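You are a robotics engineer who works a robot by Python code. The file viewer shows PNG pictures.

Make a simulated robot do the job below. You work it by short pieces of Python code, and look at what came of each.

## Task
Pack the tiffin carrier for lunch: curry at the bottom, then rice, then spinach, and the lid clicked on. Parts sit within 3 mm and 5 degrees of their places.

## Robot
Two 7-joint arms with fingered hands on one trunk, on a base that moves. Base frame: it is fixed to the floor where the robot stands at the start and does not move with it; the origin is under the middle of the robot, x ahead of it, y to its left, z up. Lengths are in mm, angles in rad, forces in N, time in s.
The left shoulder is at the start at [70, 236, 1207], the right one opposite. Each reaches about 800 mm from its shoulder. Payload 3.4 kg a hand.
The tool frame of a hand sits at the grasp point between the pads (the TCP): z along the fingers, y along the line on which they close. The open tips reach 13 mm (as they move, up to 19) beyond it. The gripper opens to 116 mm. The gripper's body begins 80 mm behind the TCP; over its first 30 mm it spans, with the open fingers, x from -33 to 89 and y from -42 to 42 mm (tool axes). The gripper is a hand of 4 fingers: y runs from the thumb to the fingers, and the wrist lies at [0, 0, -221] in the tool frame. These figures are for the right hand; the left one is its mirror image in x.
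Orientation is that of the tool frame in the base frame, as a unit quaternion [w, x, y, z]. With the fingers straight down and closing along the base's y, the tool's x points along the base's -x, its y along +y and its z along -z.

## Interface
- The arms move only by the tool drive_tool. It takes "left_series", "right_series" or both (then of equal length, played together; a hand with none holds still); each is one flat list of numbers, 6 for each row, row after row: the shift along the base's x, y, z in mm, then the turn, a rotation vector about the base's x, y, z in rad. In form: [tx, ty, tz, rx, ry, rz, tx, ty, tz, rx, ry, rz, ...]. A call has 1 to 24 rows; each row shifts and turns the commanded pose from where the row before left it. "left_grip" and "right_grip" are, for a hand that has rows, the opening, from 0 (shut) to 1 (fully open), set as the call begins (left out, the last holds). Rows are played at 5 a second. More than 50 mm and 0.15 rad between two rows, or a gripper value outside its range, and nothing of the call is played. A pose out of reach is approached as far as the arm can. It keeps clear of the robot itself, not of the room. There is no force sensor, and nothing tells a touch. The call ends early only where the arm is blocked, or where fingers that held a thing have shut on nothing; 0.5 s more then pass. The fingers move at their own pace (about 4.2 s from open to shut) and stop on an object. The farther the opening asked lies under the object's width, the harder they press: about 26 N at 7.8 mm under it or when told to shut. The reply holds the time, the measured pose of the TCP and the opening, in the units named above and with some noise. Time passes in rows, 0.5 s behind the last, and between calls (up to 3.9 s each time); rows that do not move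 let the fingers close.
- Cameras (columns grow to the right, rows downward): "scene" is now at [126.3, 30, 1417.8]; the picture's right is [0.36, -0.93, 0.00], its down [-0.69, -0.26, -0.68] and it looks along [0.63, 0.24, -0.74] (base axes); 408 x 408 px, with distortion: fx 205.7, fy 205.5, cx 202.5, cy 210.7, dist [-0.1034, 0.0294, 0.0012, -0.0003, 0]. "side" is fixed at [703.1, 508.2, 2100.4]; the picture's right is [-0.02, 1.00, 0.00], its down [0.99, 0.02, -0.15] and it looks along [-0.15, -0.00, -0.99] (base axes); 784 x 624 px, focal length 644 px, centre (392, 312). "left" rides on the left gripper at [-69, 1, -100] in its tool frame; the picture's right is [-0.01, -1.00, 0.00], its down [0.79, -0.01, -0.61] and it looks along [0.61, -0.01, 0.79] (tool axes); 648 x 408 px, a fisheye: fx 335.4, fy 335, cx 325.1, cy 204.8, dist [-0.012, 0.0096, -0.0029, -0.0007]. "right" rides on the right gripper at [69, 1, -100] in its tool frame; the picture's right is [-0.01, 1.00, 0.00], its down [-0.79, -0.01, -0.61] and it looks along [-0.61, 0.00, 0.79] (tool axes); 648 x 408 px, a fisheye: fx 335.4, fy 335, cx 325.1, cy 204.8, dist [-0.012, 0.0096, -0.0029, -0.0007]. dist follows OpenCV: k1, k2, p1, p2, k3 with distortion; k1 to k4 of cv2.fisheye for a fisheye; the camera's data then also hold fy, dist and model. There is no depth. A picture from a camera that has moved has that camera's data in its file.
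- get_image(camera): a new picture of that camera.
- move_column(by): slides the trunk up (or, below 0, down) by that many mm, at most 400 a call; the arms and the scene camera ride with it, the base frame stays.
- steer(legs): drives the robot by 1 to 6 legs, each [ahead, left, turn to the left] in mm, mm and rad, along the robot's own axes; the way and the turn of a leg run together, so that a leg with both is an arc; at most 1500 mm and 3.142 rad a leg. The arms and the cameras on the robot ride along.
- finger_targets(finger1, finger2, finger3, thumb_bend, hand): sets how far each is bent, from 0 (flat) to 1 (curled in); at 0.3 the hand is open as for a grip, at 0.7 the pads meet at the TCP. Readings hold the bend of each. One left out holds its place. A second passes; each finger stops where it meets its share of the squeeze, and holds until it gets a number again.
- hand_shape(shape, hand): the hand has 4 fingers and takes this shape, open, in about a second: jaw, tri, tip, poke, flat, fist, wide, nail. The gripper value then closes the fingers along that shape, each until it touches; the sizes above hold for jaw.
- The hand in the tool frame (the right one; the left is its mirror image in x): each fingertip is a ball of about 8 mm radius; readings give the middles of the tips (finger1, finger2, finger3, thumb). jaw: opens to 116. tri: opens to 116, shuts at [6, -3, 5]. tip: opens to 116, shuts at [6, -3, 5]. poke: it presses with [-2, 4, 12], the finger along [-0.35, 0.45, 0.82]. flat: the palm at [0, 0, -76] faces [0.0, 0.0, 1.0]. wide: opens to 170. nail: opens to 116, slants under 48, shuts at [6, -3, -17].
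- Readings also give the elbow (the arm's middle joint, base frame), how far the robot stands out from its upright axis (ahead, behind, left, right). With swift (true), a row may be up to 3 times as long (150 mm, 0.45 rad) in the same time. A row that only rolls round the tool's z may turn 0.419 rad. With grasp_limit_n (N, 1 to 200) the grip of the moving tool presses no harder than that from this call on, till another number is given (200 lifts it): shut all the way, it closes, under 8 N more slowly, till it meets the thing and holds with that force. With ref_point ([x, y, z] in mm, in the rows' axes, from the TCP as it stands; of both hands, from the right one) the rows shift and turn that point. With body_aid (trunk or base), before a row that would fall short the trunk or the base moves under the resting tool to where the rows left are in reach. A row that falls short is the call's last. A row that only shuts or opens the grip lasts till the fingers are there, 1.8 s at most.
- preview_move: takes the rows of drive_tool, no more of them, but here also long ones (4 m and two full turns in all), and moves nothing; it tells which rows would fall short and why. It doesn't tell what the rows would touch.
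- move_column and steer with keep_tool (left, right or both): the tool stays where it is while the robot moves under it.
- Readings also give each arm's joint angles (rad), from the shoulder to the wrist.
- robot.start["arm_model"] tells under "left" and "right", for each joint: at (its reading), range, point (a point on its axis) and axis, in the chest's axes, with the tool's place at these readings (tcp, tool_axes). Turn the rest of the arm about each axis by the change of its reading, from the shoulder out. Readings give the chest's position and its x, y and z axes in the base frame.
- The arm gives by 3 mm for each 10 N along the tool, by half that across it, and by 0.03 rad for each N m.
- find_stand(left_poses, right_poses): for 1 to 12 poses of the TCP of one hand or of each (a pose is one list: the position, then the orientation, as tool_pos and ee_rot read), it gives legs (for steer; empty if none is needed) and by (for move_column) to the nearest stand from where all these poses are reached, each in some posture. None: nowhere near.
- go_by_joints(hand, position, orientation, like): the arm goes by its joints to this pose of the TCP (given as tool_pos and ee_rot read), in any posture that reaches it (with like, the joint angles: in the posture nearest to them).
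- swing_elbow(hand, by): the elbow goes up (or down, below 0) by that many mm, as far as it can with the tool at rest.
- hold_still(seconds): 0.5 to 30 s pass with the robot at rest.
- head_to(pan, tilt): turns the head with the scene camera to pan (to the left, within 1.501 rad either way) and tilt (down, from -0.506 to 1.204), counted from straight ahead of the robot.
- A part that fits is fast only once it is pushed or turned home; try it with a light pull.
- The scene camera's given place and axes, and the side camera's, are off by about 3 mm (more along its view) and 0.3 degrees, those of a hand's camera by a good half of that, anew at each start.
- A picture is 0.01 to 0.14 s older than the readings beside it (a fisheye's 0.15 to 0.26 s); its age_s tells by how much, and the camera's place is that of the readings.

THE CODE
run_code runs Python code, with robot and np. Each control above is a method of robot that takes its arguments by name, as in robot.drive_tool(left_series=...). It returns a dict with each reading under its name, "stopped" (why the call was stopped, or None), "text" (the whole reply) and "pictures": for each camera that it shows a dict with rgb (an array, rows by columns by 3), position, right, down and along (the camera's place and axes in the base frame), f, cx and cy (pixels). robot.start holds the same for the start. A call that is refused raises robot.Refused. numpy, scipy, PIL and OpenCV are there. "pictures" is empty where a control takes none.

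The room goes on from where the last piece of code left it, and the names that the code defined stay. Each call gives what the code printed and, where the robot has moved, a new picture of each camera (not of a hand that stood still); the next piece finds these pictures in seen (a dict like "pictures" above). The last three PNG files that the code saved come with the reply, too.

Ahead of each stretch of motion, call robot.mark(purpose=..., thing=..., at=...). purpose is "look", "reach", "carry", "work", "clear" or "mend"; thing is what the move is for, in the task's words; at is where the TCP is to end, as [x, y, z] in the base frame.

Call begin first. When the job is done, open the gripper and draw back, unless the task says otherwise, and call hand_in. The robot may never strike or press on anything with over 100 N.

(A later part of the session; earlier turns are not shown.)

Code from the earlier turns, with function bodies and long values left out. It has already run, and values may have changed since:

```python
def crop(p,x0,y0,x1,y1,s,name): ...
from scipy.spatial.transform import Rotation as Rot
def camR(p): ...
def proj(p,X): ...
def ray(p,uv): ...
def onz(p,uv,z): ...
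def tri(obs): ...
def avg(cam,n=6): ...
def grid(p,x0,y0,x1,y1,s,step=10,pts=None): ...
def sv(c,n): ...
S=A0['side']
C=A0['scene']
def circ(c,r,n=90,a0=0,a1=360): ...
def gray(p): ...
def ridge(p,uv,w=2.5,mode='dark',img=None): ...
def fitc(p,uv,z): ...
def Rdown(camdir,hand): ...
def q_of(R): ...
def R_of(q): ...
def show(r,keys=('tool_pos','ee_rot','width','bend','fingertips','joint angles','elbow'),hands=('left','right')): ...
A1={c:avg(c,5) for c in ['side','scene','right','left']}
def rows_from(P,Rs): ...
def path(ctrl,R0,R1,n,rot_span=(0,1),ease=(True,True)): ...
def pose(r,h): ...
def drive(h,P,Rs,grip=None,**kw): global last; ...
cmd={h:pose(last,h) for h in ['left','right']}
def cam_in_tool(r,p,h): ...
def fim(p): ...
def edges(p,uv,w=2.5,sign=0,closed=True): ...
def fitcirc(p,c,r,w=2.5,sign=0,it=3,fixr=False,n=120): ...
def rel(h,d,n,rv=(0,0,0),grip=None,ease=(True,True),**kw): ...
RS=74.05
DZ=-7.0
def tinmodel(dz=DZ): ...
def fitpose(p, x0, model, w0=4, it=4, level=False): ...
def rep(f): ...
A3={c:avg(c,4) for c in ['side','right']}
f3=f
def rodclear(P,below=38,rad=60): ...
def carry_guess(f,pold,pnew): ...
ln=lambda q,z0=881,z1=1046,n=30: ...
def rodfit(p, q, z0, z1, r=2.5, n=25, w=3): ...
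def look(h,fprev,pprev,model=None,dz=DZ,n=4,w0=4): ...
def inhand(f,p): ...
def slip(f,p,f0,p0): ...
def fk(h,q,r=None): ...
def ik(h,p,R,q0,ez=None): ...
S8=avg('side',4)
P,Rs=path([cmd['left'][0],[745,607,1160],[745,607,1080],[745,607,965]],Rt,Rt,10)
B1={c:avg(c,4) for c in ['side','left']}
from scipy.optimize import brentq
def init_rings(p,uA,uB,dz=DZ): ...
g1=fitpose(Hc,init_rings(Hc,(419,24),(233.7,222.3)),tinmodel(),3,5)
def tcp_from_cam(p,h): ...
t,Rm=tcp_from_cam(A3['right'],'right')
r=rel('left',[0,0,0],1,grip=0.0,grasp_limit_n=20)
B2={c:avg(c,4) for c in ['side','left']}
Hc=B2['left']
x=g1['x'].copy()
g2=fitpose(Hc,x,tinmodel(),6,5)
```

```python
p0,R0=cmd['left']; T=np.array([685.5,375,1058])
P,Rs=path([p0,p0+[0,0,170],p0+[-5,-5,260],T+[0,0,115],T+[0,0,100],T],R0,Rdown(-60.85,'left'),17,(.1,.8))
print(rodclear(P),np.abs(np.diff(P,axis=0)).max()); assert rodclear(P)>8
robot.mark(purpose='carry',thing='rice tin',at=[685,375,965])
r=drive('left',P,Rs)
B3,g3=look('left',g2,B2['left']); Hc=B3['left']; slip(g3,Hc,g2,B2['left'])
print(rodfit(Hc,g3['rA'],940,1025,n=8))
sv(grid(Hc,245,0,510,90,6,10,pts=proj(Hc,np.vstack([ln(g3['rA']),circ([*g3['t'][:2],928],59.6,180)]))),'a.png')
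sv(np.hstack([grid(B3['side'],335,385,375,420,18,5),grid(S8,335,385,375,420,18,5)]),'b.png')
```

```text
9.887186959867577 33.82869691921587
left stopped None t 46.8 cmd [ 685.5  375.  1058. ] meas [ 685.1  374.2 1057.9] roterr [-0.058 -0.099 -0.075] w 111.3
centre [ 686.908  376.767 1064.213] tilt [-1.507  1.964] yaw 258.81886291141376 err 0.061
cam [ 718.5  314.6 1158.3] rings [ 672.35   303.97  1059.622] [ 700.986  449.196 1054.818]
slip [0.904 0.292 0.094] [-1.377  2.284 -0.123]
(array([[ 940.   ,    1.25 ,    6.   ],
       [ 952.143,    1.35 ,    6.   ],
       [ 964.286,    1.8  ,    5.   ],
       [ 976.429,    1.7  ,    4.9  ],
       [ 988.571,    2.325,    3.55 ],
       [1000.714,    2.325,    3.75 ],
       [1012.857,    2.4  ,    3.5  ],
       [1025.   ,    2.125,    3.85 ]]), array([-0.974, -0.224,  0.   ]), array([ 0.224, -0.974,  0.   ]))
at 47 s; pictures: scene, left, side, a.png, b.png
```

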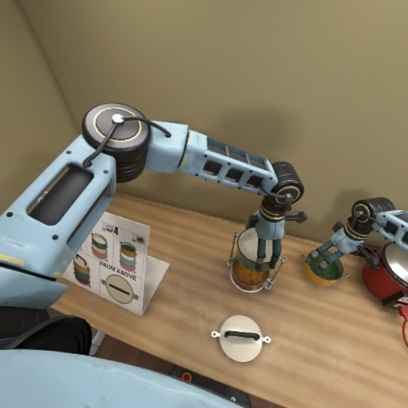

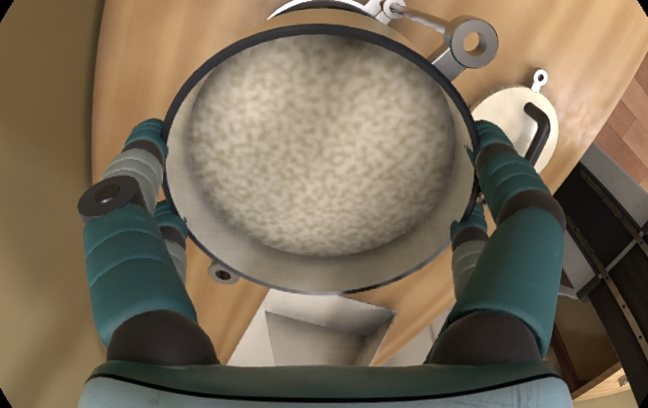

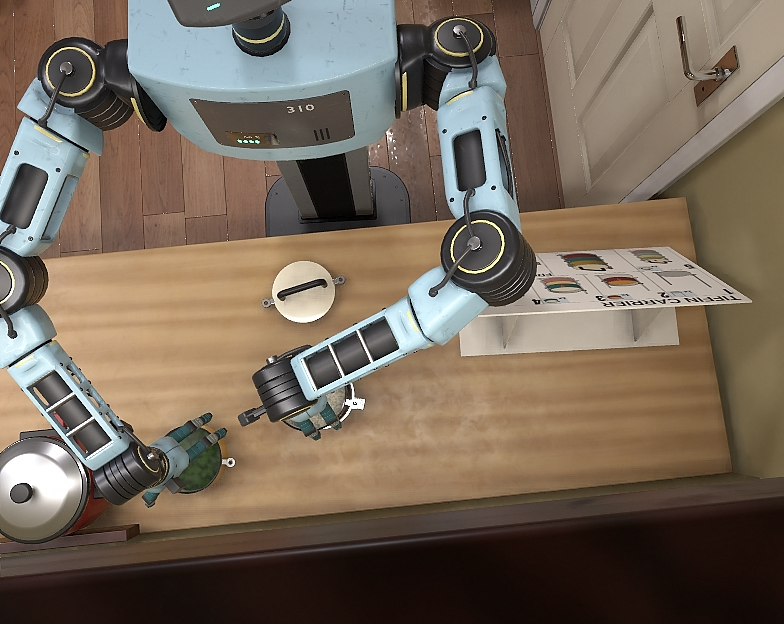

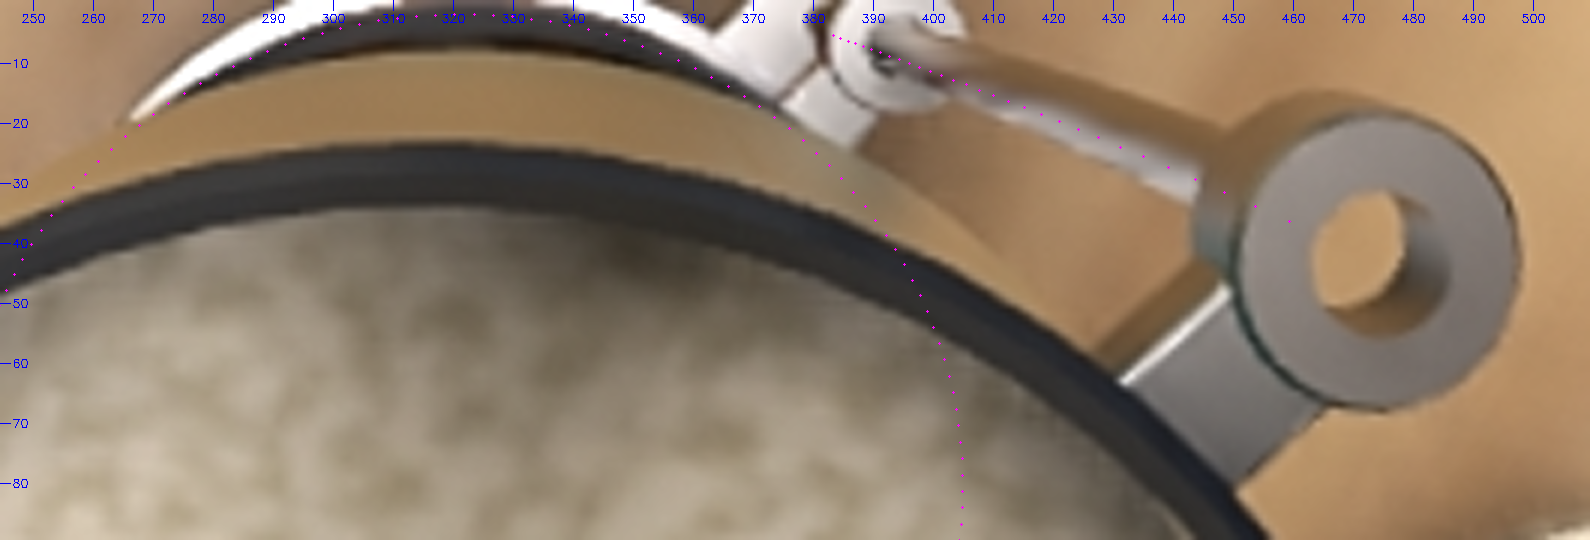

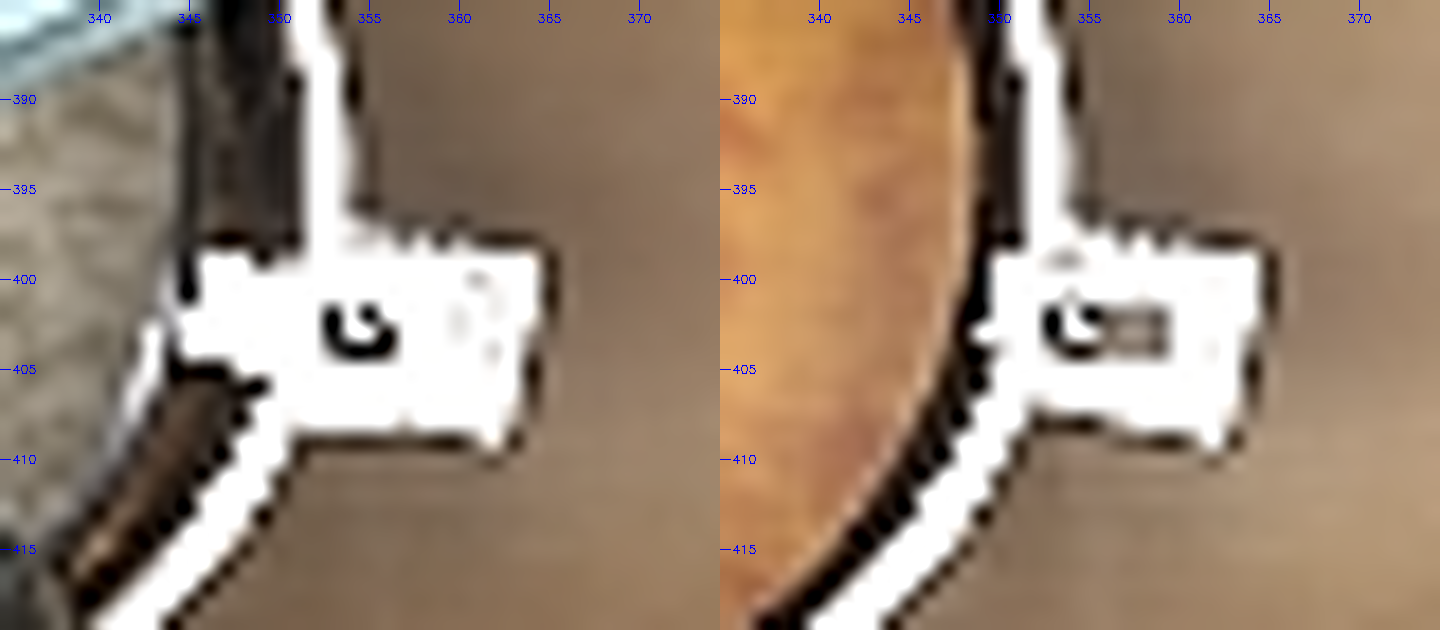

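```python
print([onz(Hc,(394,7.3),z) for z in (919,921,923)])
r=rel('left',[-0.5,-1.2,-5],3,rv=(1.35,-2.15,0.1))
B4,g4=look('left',g3,B3['left']); Hc=B4['left']; slip(g4,Hc,g3,B3['left'])
print(rodfit(Hc,g4['rA'],940,1020,n=8))
sv(grid(Hc,245,0,510,90,6,10,pts=proj(Hc,np.vstack([ln(g4['rA'],921,1041,13),circ([*g4['t'][:2],928],59.6,180)]))),'a.png')
sv(np.hstack([grid(B4['side'],335,385,375,420,18,5),grid(S8,335,385,375,420,18,5)]),'b.png')
```

```text
[array([671.887, 302.456, 919.   ]), array([672.277, 302.558, 921.   ]), array([672.667, 302.659, 923.   ])]
left stopped None t 48.1 cmd [ 685.   373.8 1053. ] meas [ 685.4  374.1 1051.8] roterr [ 0.086  0.516 -0.325] w 111.2
centre [ 685.699  375.984 1058.346] tilt [-1.3   -1.657] yaw 258.4152306381881 err 0.067
cam [ 714.6  311.4 1153.5] rings [ 671.013  303.298 1052.566] [ 700.789  448.353 1050.136]
slip [ 0.019  0.006 -1.835] [-1.266 -1.984 -0.416]
(array([[ 940.   ,    0.925,    6.15 ],
       [ 951.429,    4.6  ,   -1.3  ],
       [ 962.857,   -1.55 ,   -1.1  ],
       [ 974.286,    1.275,    4.95 ],
       [ 985.714,    1.425,    4.55 ],
       [ 997.143,   -1.1  ,   -2.1  ],
       [1008.571,    1.85 ,    3.9  ],
       [1020.   ,    1.425,    4.55 ]]), array([-0.983, -0.183,  0.   ]), array([ 0.183, -0.983,  0.   ]))
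at 48 s; pictures: scene, left, side, a.png, b.png
```

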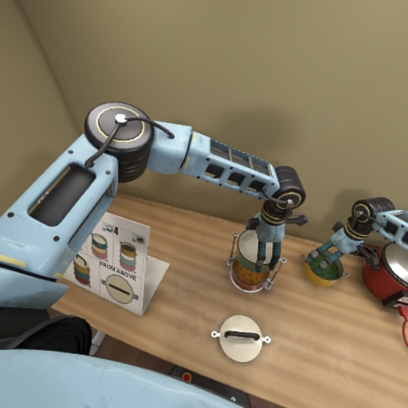

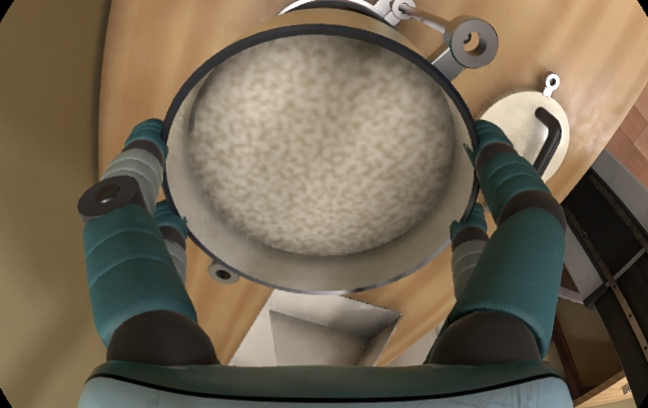

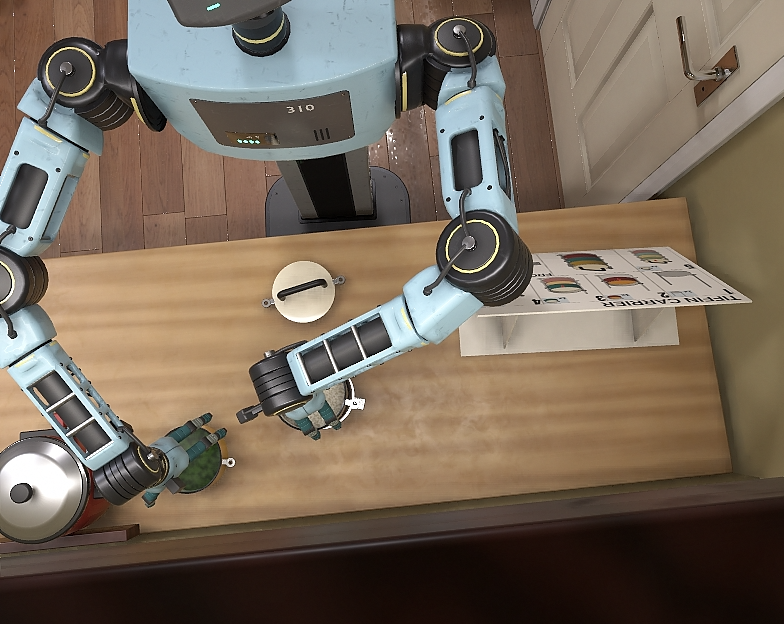

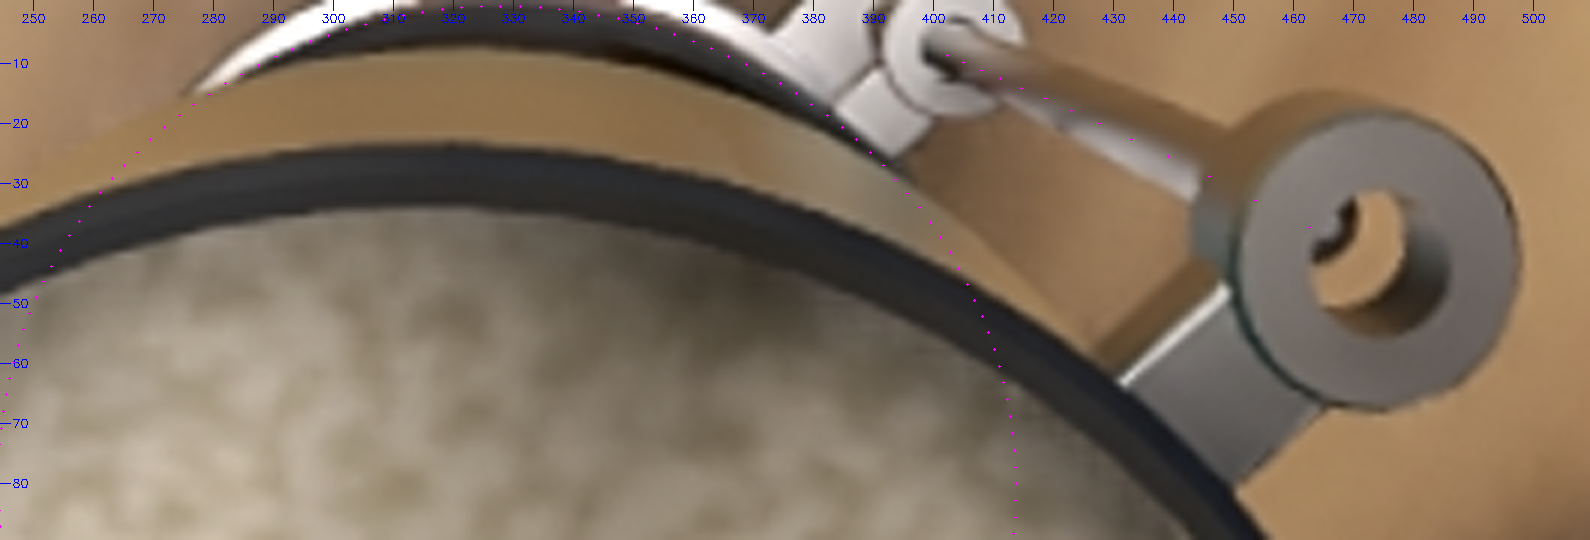

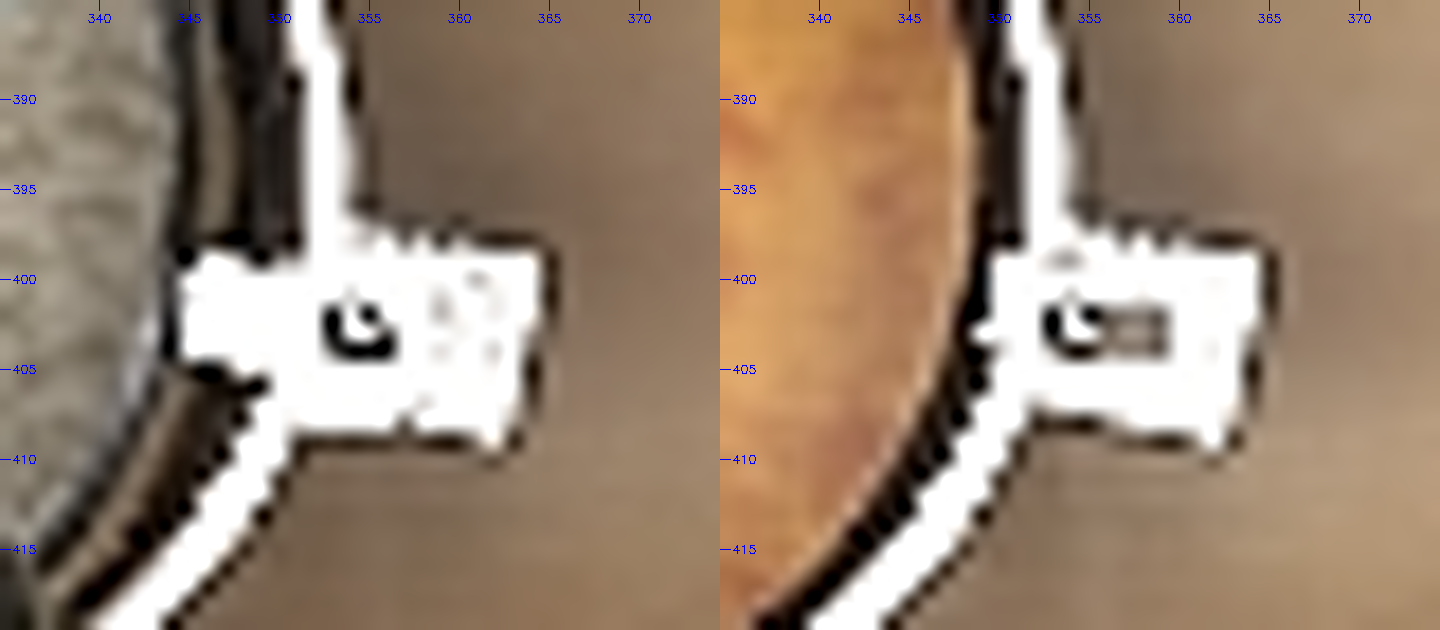

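```python
sv(grid(B3['left'],140,0,520,310,4,20,pts=proj(B3['left'],g3['M'])),'a.png')
sv(grid(B4['left'],140,0,520,310,4,20,pts=proj(B4['left'],g4['M'])),'b.png')
x=carry_guess(g3,B3['left'],B4['left']); print(x[:3],np.degrees(x[3:]))
g4=fitpose(B4['left'],x,tinmodel(),1.5,1); rep(g4)
```

```text
[np.float64(685.6794272879584), np.float64(375.97854272376406), np.float64(1060.181737649506)] [ -0.029   0.322 258.835]
centre [ 685.761  376.063 1060.134] tilt [-0.333  0.748] yaw 258.9804729847099 err 0.07
at 48 s; pictures: a.png, b.png
```

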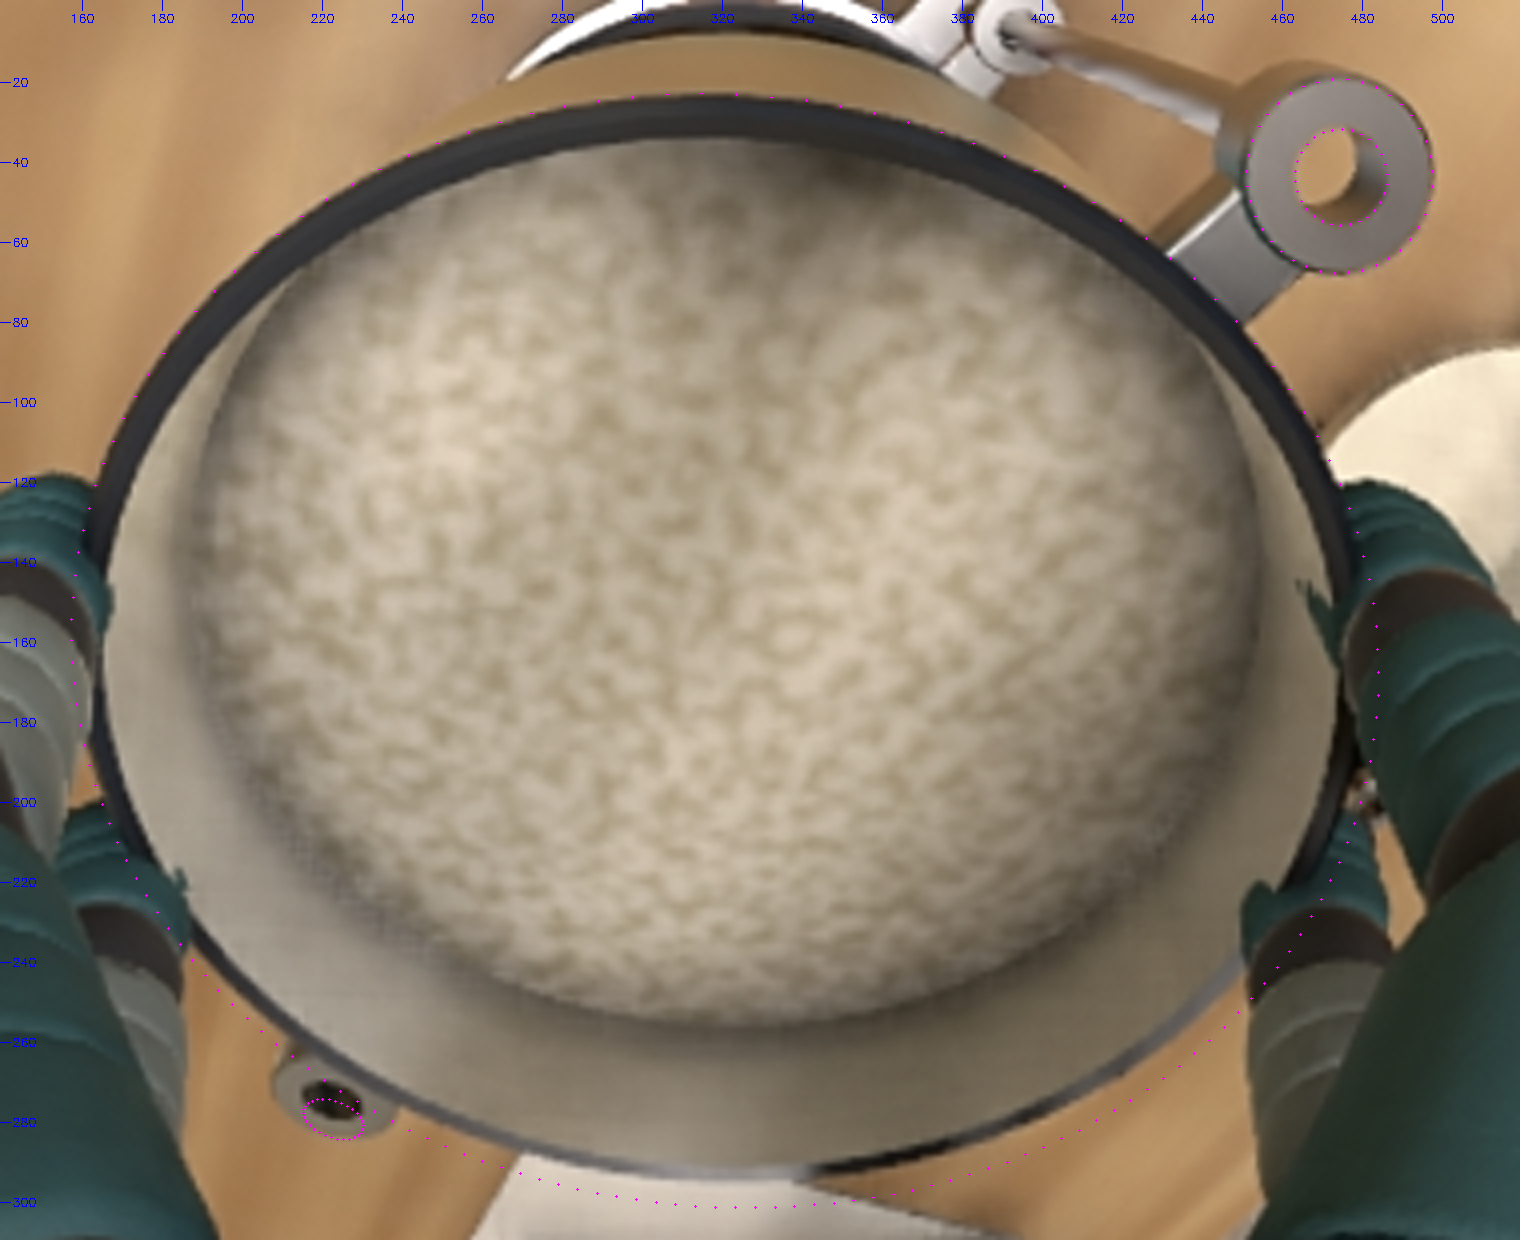

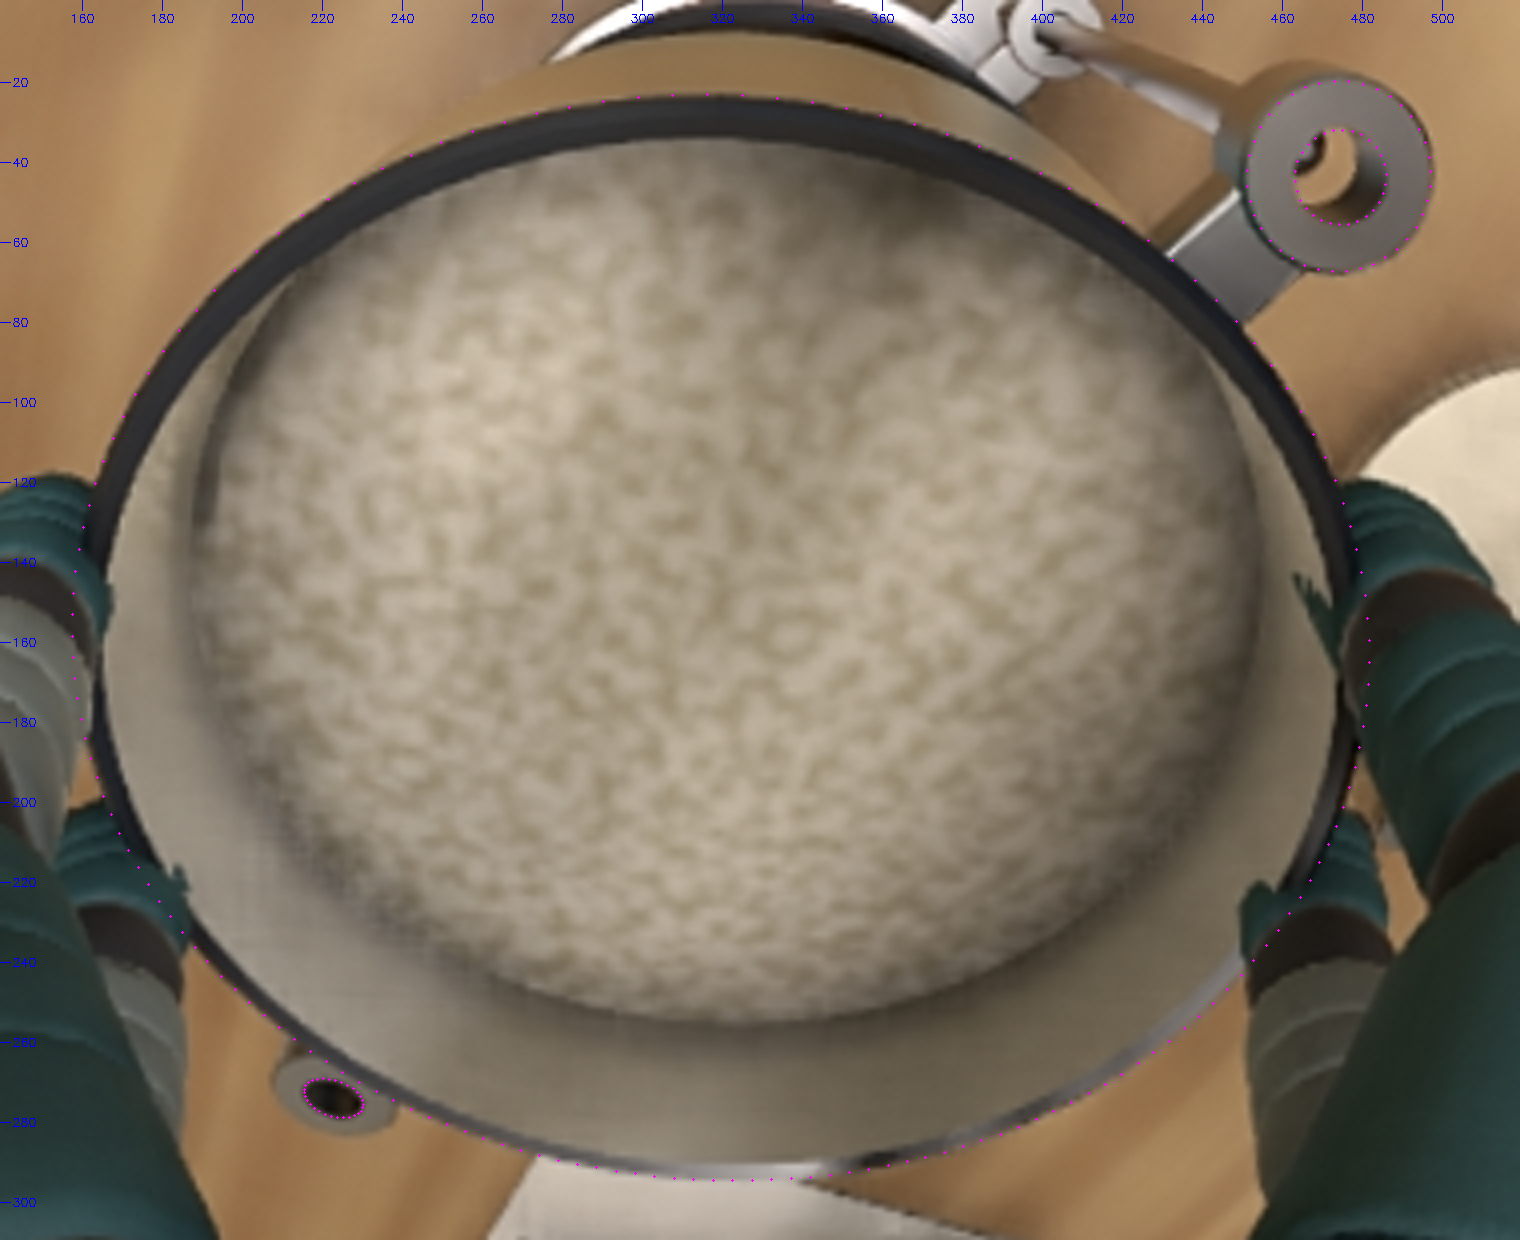

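```python
def bestfit(p,x0,model,w0=4):
    best=None
    for dt in [(0,0),(1.5,0),(-1.5,0),(0,1.5),(0,-1.5)]:
        for dz in (0,-1.2):
            x=np.array(x0,float); x[3:5]+=np.radians(dt); x[2]+=dz
            f=fitpose(p,x,model,w0)
            from scipy.spatial import cKDTree
            M=np.vstack([f['R'].apply(circ(c,r,n*12))+f['t'] for c,r,sg,n,wt in model])
            f['inl']=int((cKDTree(proj(p,M)).query(f['E'])[0]<.7).sum())
            if best is None or f['inl']>best['inl']: best=f
    return best
def look(h,fprev,pprev,model=None,dz=DZ,n=4,w0=4):
    A={c:avg(c,n) for c in ['side',h]}; Hc=A[h]
    f=bestfit(Hc,carry_guess(fprev,pprev,Hc),model or tinmodel(),w0); rep(f)
    f['rA']=f['R'].apply([RS,0,dz])+f['t']; f['rB']=f['R'].apply([-RS,0,dz])+f['t']; print('inl',f['inl'],'cam',Hc['position'],'rings',f['rA'],f['rB'])
    return A,f
g4=bestfit(B4['left'],[685.7,376,1058.3,*np.radians([-1.3,-1.66,258.4])],tinmodel()); rep(g4); print(g4['inl'])
p,R=cmd['left']; rv=np.radians([1.15,1.3,.5])
P=[p,p+[0,-.2,-1.5],p+[0,-.4,-3.5],p+[0,-.4,-7],p+[0,-.4,-12],p+[0,-.4,-17],p+[0,-.4,-20]]
Rs=[R,Rot.from_rotvec(rv*.6)*R]+[Rot.from_rotvec(rv)*R]*5
r=drive('left',P,Rs)
B5,g5=look('left',g4,B4['left'],n=2); d,a=slip(g5,B5['left'],g4,B4['left'])
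sv(grid(B5['left'],130,0,520,320,3,20),'a.png')
if d<0.8 and a<0.8 and r['stopped'] is None and abs(g5['t'][2]-1038.5)<2.5:
    r=rel('left',[0,0,966-cmd['left'][0][2]],8)
    B6,g6=look('left',g5,B5['left']); slip(g6,B6['left'],g4,B4['left'])
    sv(grid(B6['left'],130,0,648,400,3,20),'b.png')
    sv(grid(avg('right',3),530,100,648,330,5,20),'c.png')
```

```text
centre [ 685.697  375.987 1058.345] tilt [-1.308 -1.665] yaw 258.4169439992081 err 0.069
196
left stopped None t 50.0 cmd [ 685.   373.4 1033. ] meas [ 683.7  373.1 1033.2] roterr [-0.243  0.178 -0.026] w 111.4
centre [ 683.997  374.812 1039.016] tilt [-0.493 -0.371] yaw 258.886141936752 err 0.075
inl 176 cam [ 715.   309.1 1133.2] rings [ 669.767  302.093 1032.55 ] [ 698.318  447.411 1031.484]
slip [ 0.218  0.129 -0.453] [ 0.033  0.257 -0.056]
left stopped None t 52.3 cmd [685.  373.4 966. ] meas [685.8 371.9 971.2] roterr [-0.061 -0.191 -0.132] w 111.2
centre [684.744 375.398 975.655] tilt [-0.021 -0.183] yaw 258.95756309134663 err 0.065
inl 178 cam [ 715.   309.4 1069.9] rings [670.583 302.716 968.637] [698.95  448.074 968.674]
slip [ 0.405  0.228 -0.46 ] [ 0.374  0.823 -0.031]
at 52 s; pictures: scene, left, side, a.png, b.png, c.png
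```

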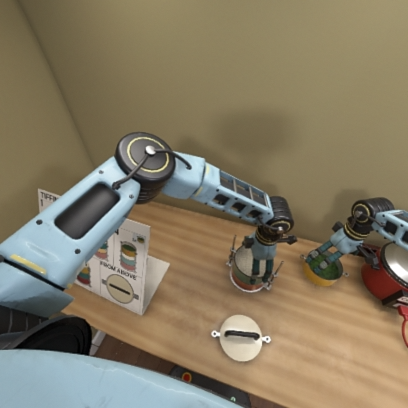

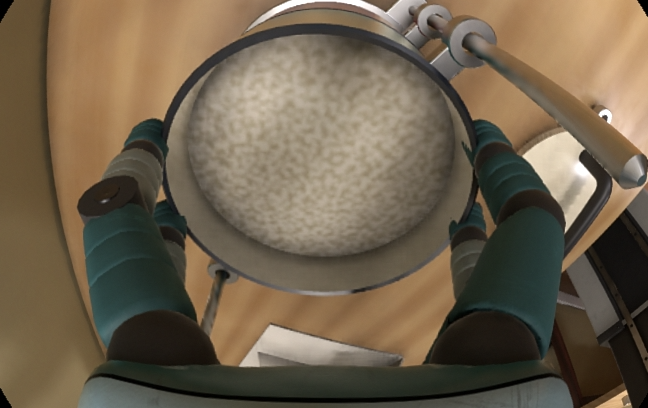

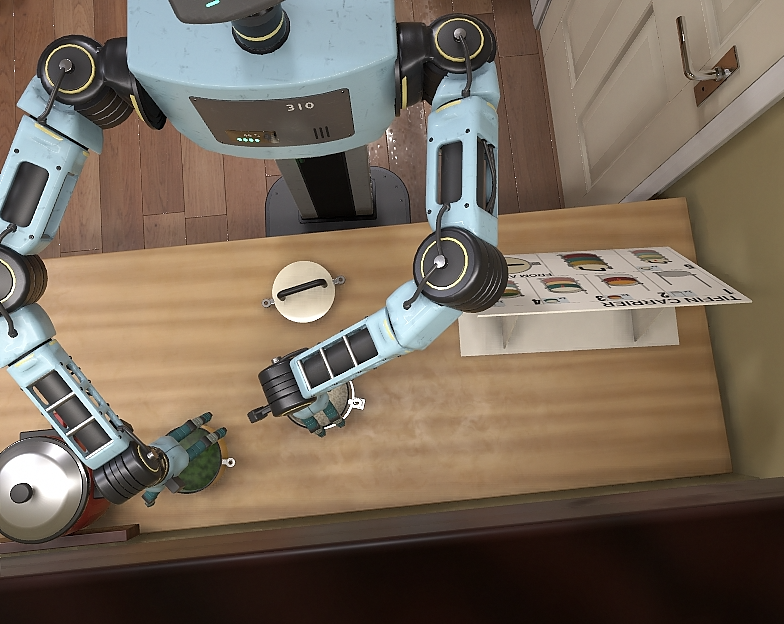

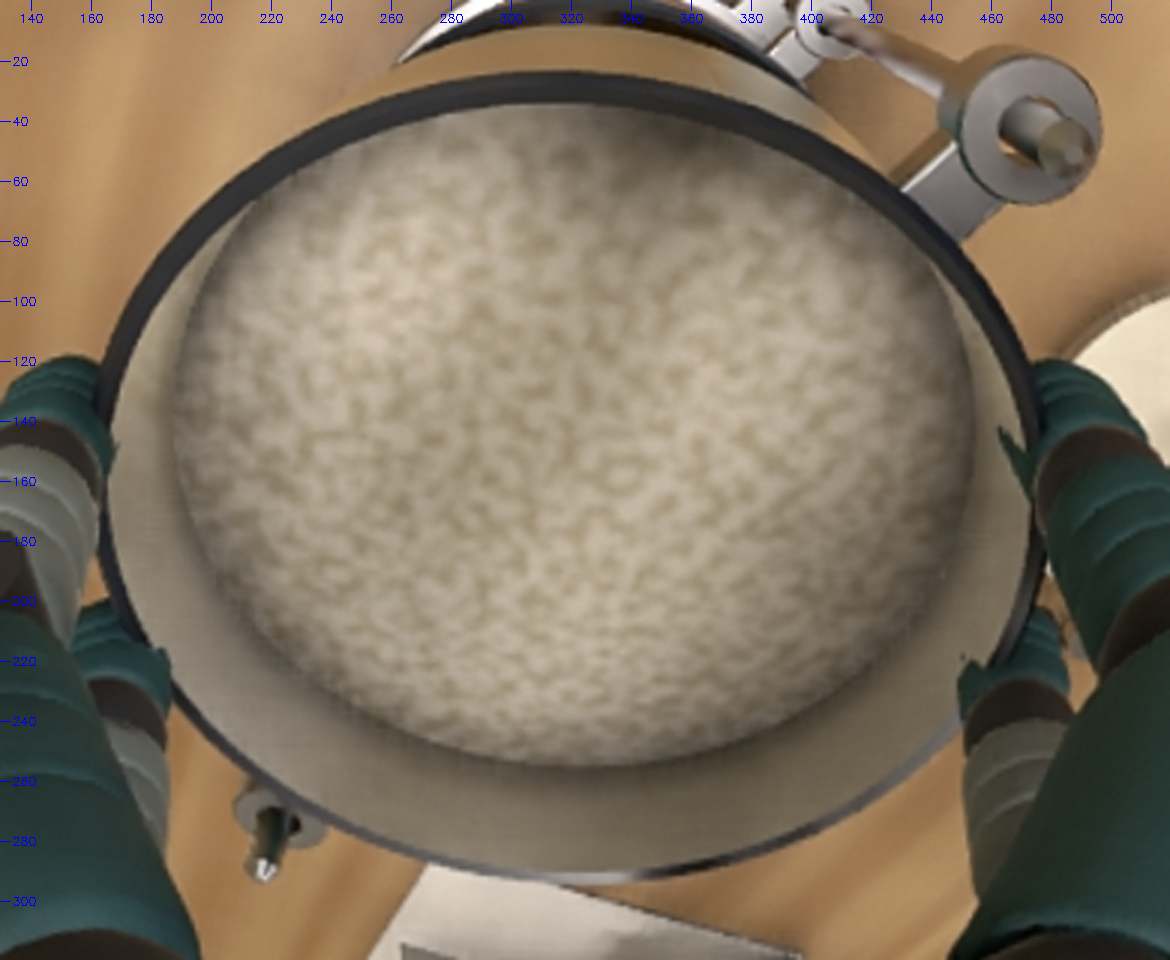

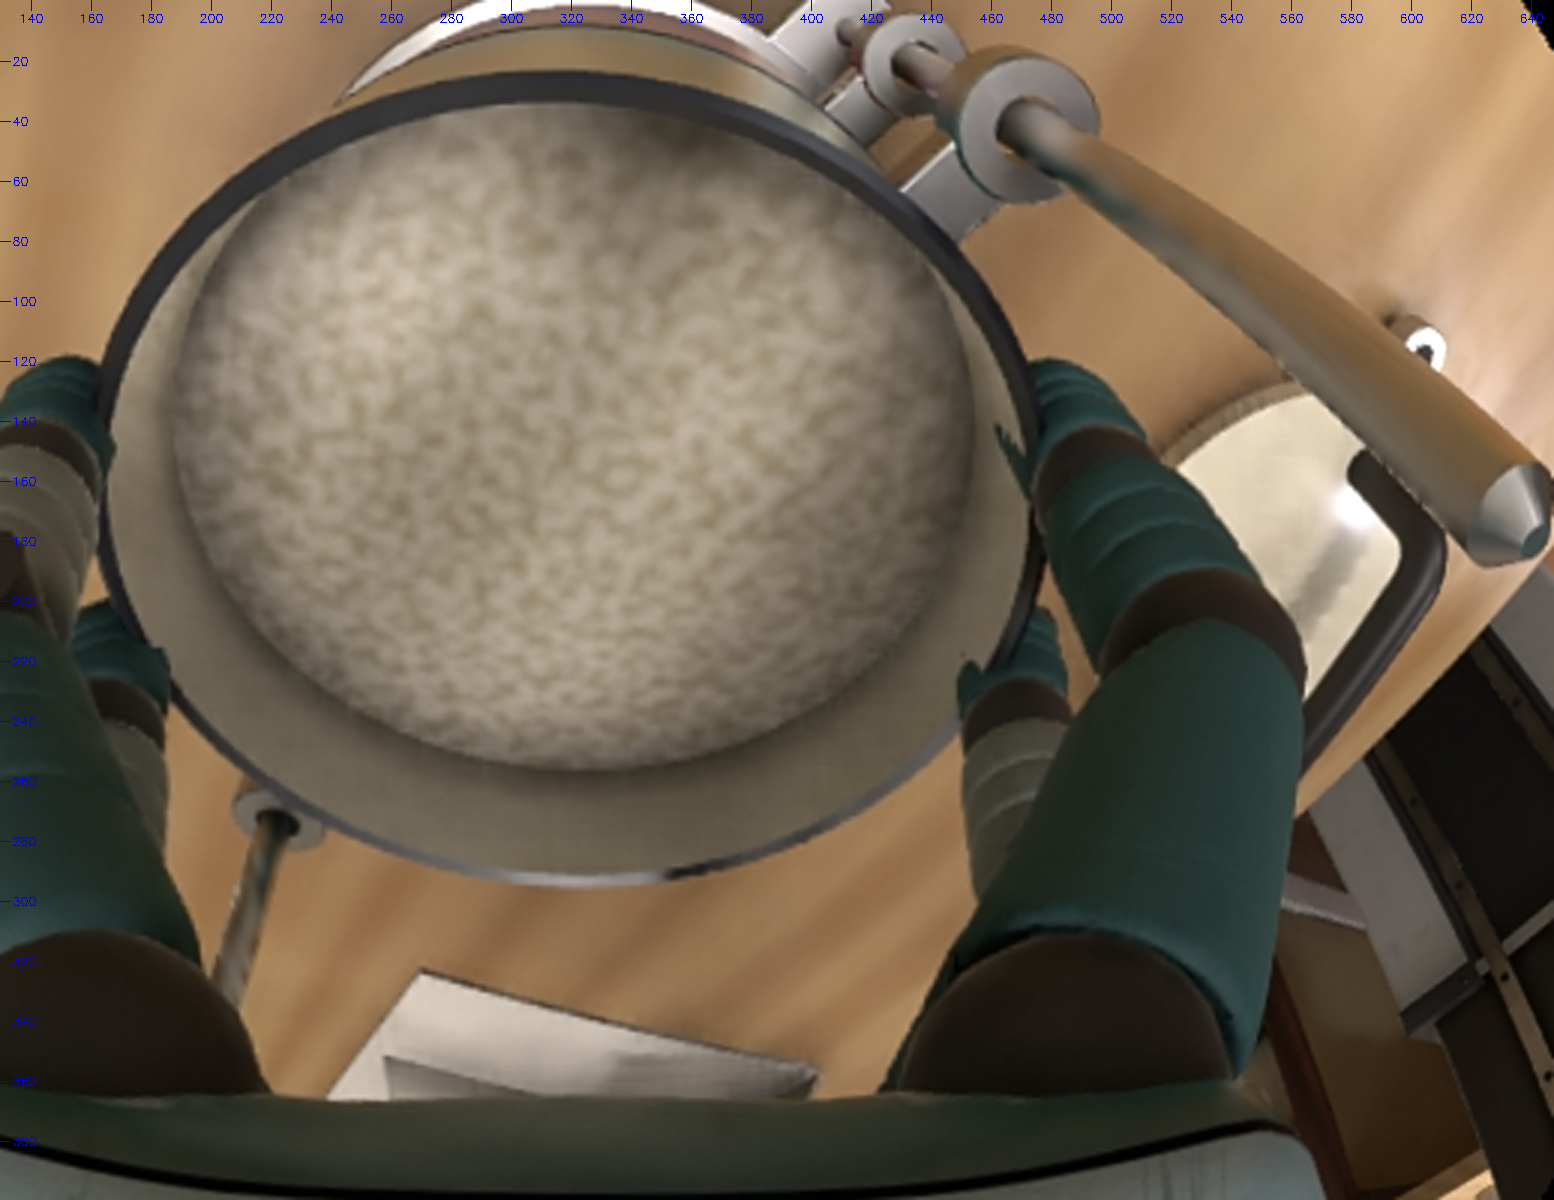

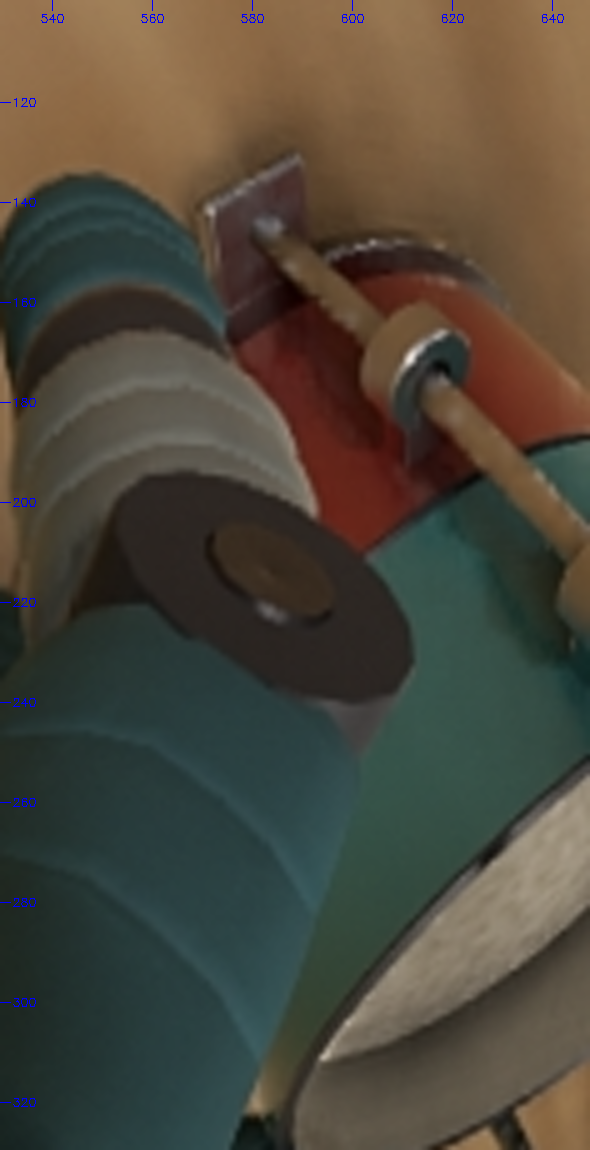

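```python
print('handle',tri([(S,(300.5,288.5)),(A1['right'],(290.5,25.5)),(A1['scene'],(241.7,333)),(C,(110+370/8-.5,130+666/8-.5))]))
p0,R0=cmd['left']; T=np.array([487.5,334.5,965])
P,Rs=path([p0,p0+[0,0,130],p0+[0,0,150],p0+[0,0,170],T+[0,0,175],T+[0,0,110],T],R0,Rdown(-71.2,'left'),14,(.35,.9))
print(P); t=robot.preview_move(left_series=rows_from(list(P)+[T-[0,0,55]],Rs+[Rs[-1]]))['text']; print(t)
assert 'every row' in t
robot.mark(purpose='clear',thing='rice tin',at=[685,373,1090])
r=rel('left',[0,0,0],1,grip=0.82)
robot.mark(purpose='reach',thing='lid',at=[487,334,965])
r=drive('left',P,Rs); show(r,hands=['left'])
D1={c:avg(c,4) for c in ['side','right']}; Hc=D1['right']
h1=bestfit(Hc,init_rings(Hc,(207,23),(400.5,217)),tinmodel(),5); rep(h1); print(h1['inl'],h1['t']-tcp_from_cam(Hc,'right')[0])
sv(grid(Hc,180,0,470,250,4,20,pts=proj(Hc,h1['M'])),'a.png')
```

```text
handle (array([486.821, 334.183, 920.518]), [array([ 0.46, -0.55]), array([-0.9 ,  2.51]), array([0.57, 0.36]), array([-0.89,  0.54])])
[[ 685.     373.4    966.   ]
 [ 685.     373.4    975.729]
 [ 684.992  373.398  995.187]
 [ 684.832  373.367 1024.374]
 [ 682.804  372.967 1063.215]
 [ 669.36   370.32  1098.982]
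 [ 635.669  363.684 1115.721]
 [ 597.618  356.189 1116.5  ]
 [ 560.497  348.878 1107.782]
 [ 527.031  342.286 1089.377]
 [ 502.382  337.431 1060.022]
 [ 490.523  335.095 1023.224]
 [ 487.858  334.57   994.183]
 [ 487.513  334.503  974.729]
 [ 487.5    334.5    965.   ]]
every row is in reach
left fingertips at the last pose, as now bent (base frame): [[556.0, 338.0, 905.0], [545.0, 374.0, 906.0], [423.0, 333.0, 904.0], [438.0, 297.0, 904.0]]
left stopped None t 53.7 cmd [685.  373.4 966. ] meas [685.8 373.6 966.3] roterr [-0.259 -0.076 -0.131] w 138.8
left stopped None t 57.3 cmd [487.5 334.5 965. ] meas [488.8 334.4 965.1] roterr [0.067 0.093 0.165] w 139.2
stopped None clock 57.3 base [207.1, 341.5, 0.082] chest [214.8, 342.0, 1326.5]
  left tool_pos [488.8, 334.4, 965.1]
  left ee_rot [-0.001, 0.581, 0.814, 0.0]
  left width 139.2
  left bend [0.17, 0.17, 0.17, 0.31]
  left fingertips [[-18.9, 77.7, -2.0], [19.2, 77.8, -2.7], [19.1, -77.6, -2.7], [-18.7, -77.6, -2.1]]
  left joint angles [1.819, -0.044, -2.19, 1.995, -1.588, 0.902, -0.927]
  left elbow [532.1, 569.3, 1377.3]
centre [804.517 145.057 925.454] tilt [-0.444 -0.099] yaw 266.3571635447141 err 0.057
248 [  1.754  -1.592 -42.445]
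at 57 s; pictures: scene, left, side, a.png
```

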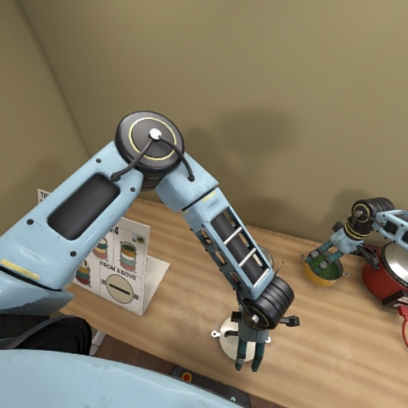

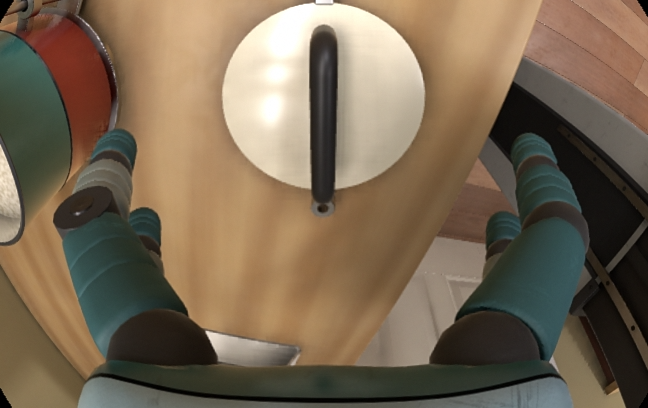

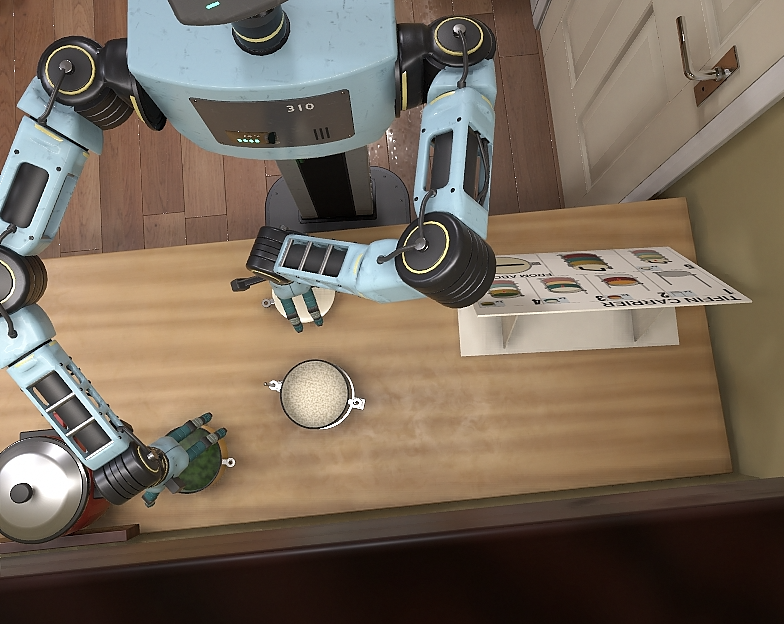

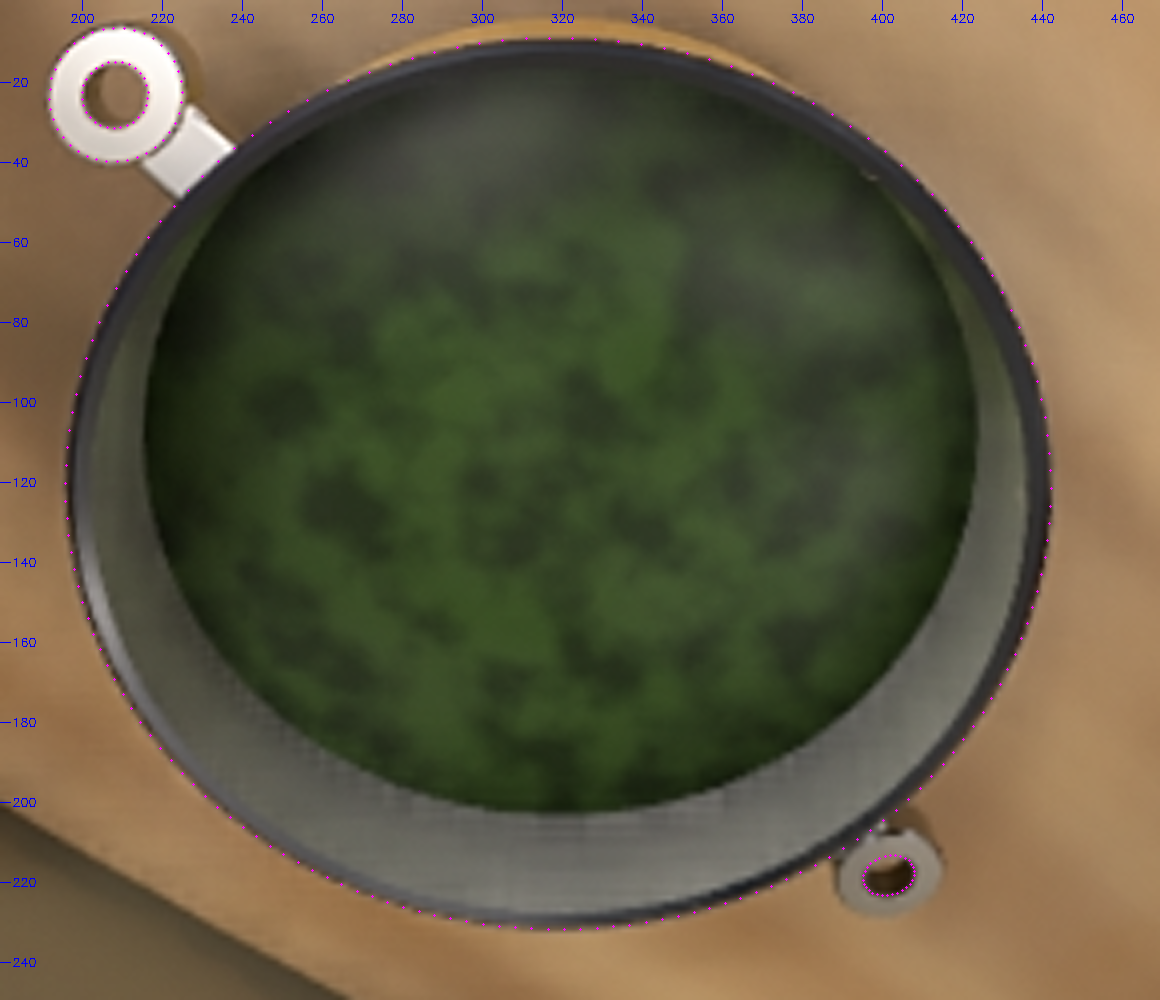

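```python
L1=avg('left',4); S9=D1['side']
robot.mark(purpose='reach',thing='spinach tin',at=[804,145,914])
r=rel('right',[1.5,-1.8,-53],5,left_series=[0.0]*30,left_grip=0.3)
r=rel('right',[0,0,0],1,grip=0.0,grasp_limit_n=20); show(r)
D2={c:avg(c,3) for c in ['side','right']}; Hc=D2['right']
h2=bestfit(Hc,h1['x'],tinmodel(),6); rep(h2); print(h2['inl'],h2['t']-tcp_from_cam(Hc,'right')[0])
sv(grid(Hc,130,0,520,320,3,20,pts=proj(Hc,h2['M'])),'a.png')
sv(np.hstack([grid(S9,255,355,375,435,6),grid(S8,255,355,375,435,6)]),'b.png')
```

```text
right stopped None t 58.9 cmd [803.5 142.2 912. ] meas [804.4 143.5 912.3] roterr [-0.256  0.015 -0.144] w 149.2
right stopped None t 61.1 cmd [803.5 142.2 912. ] meas [804.7 145.1 913.2] roterr [-0.105 -0.045 -0.294] w 110.6
stopped None clock 61.1 base [207.1, 341.5, 0.082] chest [214.6, 341.9, 1326.5]
  left tool_pos [488.8, 334.3, 965.1]
  left ee_rot [-0.001, 0.581, 0.814, 0.0]
  left width 50.1
  left bend [0.53, 0.53, 0.53, 0.53]
  left fingertips [[-18.4, 32.5, 3.3], [18.7, 32.8, 5.1], [18.2, -33.1, 5.6], [-19.1, -32.8, 4.7]]
  left joint angles [1.817, -0.044, -2.19, 1.995, -1.588, 0.901, -0.927]
  left elbow [532.1, 569.3, 1377.3]
  right tool_pos [804.7, 145.1, 913.2]
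  right ee_rot [0.0, -0.391, 0.921, -0.001]
  right width 110.6
  right bend [0.32, 0.3, 0.31, 0.32]
  right fingertips [[19.2, 62.4, 5.1], [-19.0, 66.1, 4.1], [-19.2, -64.7, 4.5], [19.9, -62.3, 5.1]]
  right joint angles [1.339, 0.511, -1.836, 0.976, -1.536, 1.143, 1.333]
  right elbow [552.6, 23.4, 1261.1]
centre [804.286 145.791 924.375] tilt [-0.26  -0.169] yaw 266.45461228851184 err 0.057
189 [0.259 0.514 9.923]
at 61 s; pictures: scene, right, left, side, a.png, b.png
```

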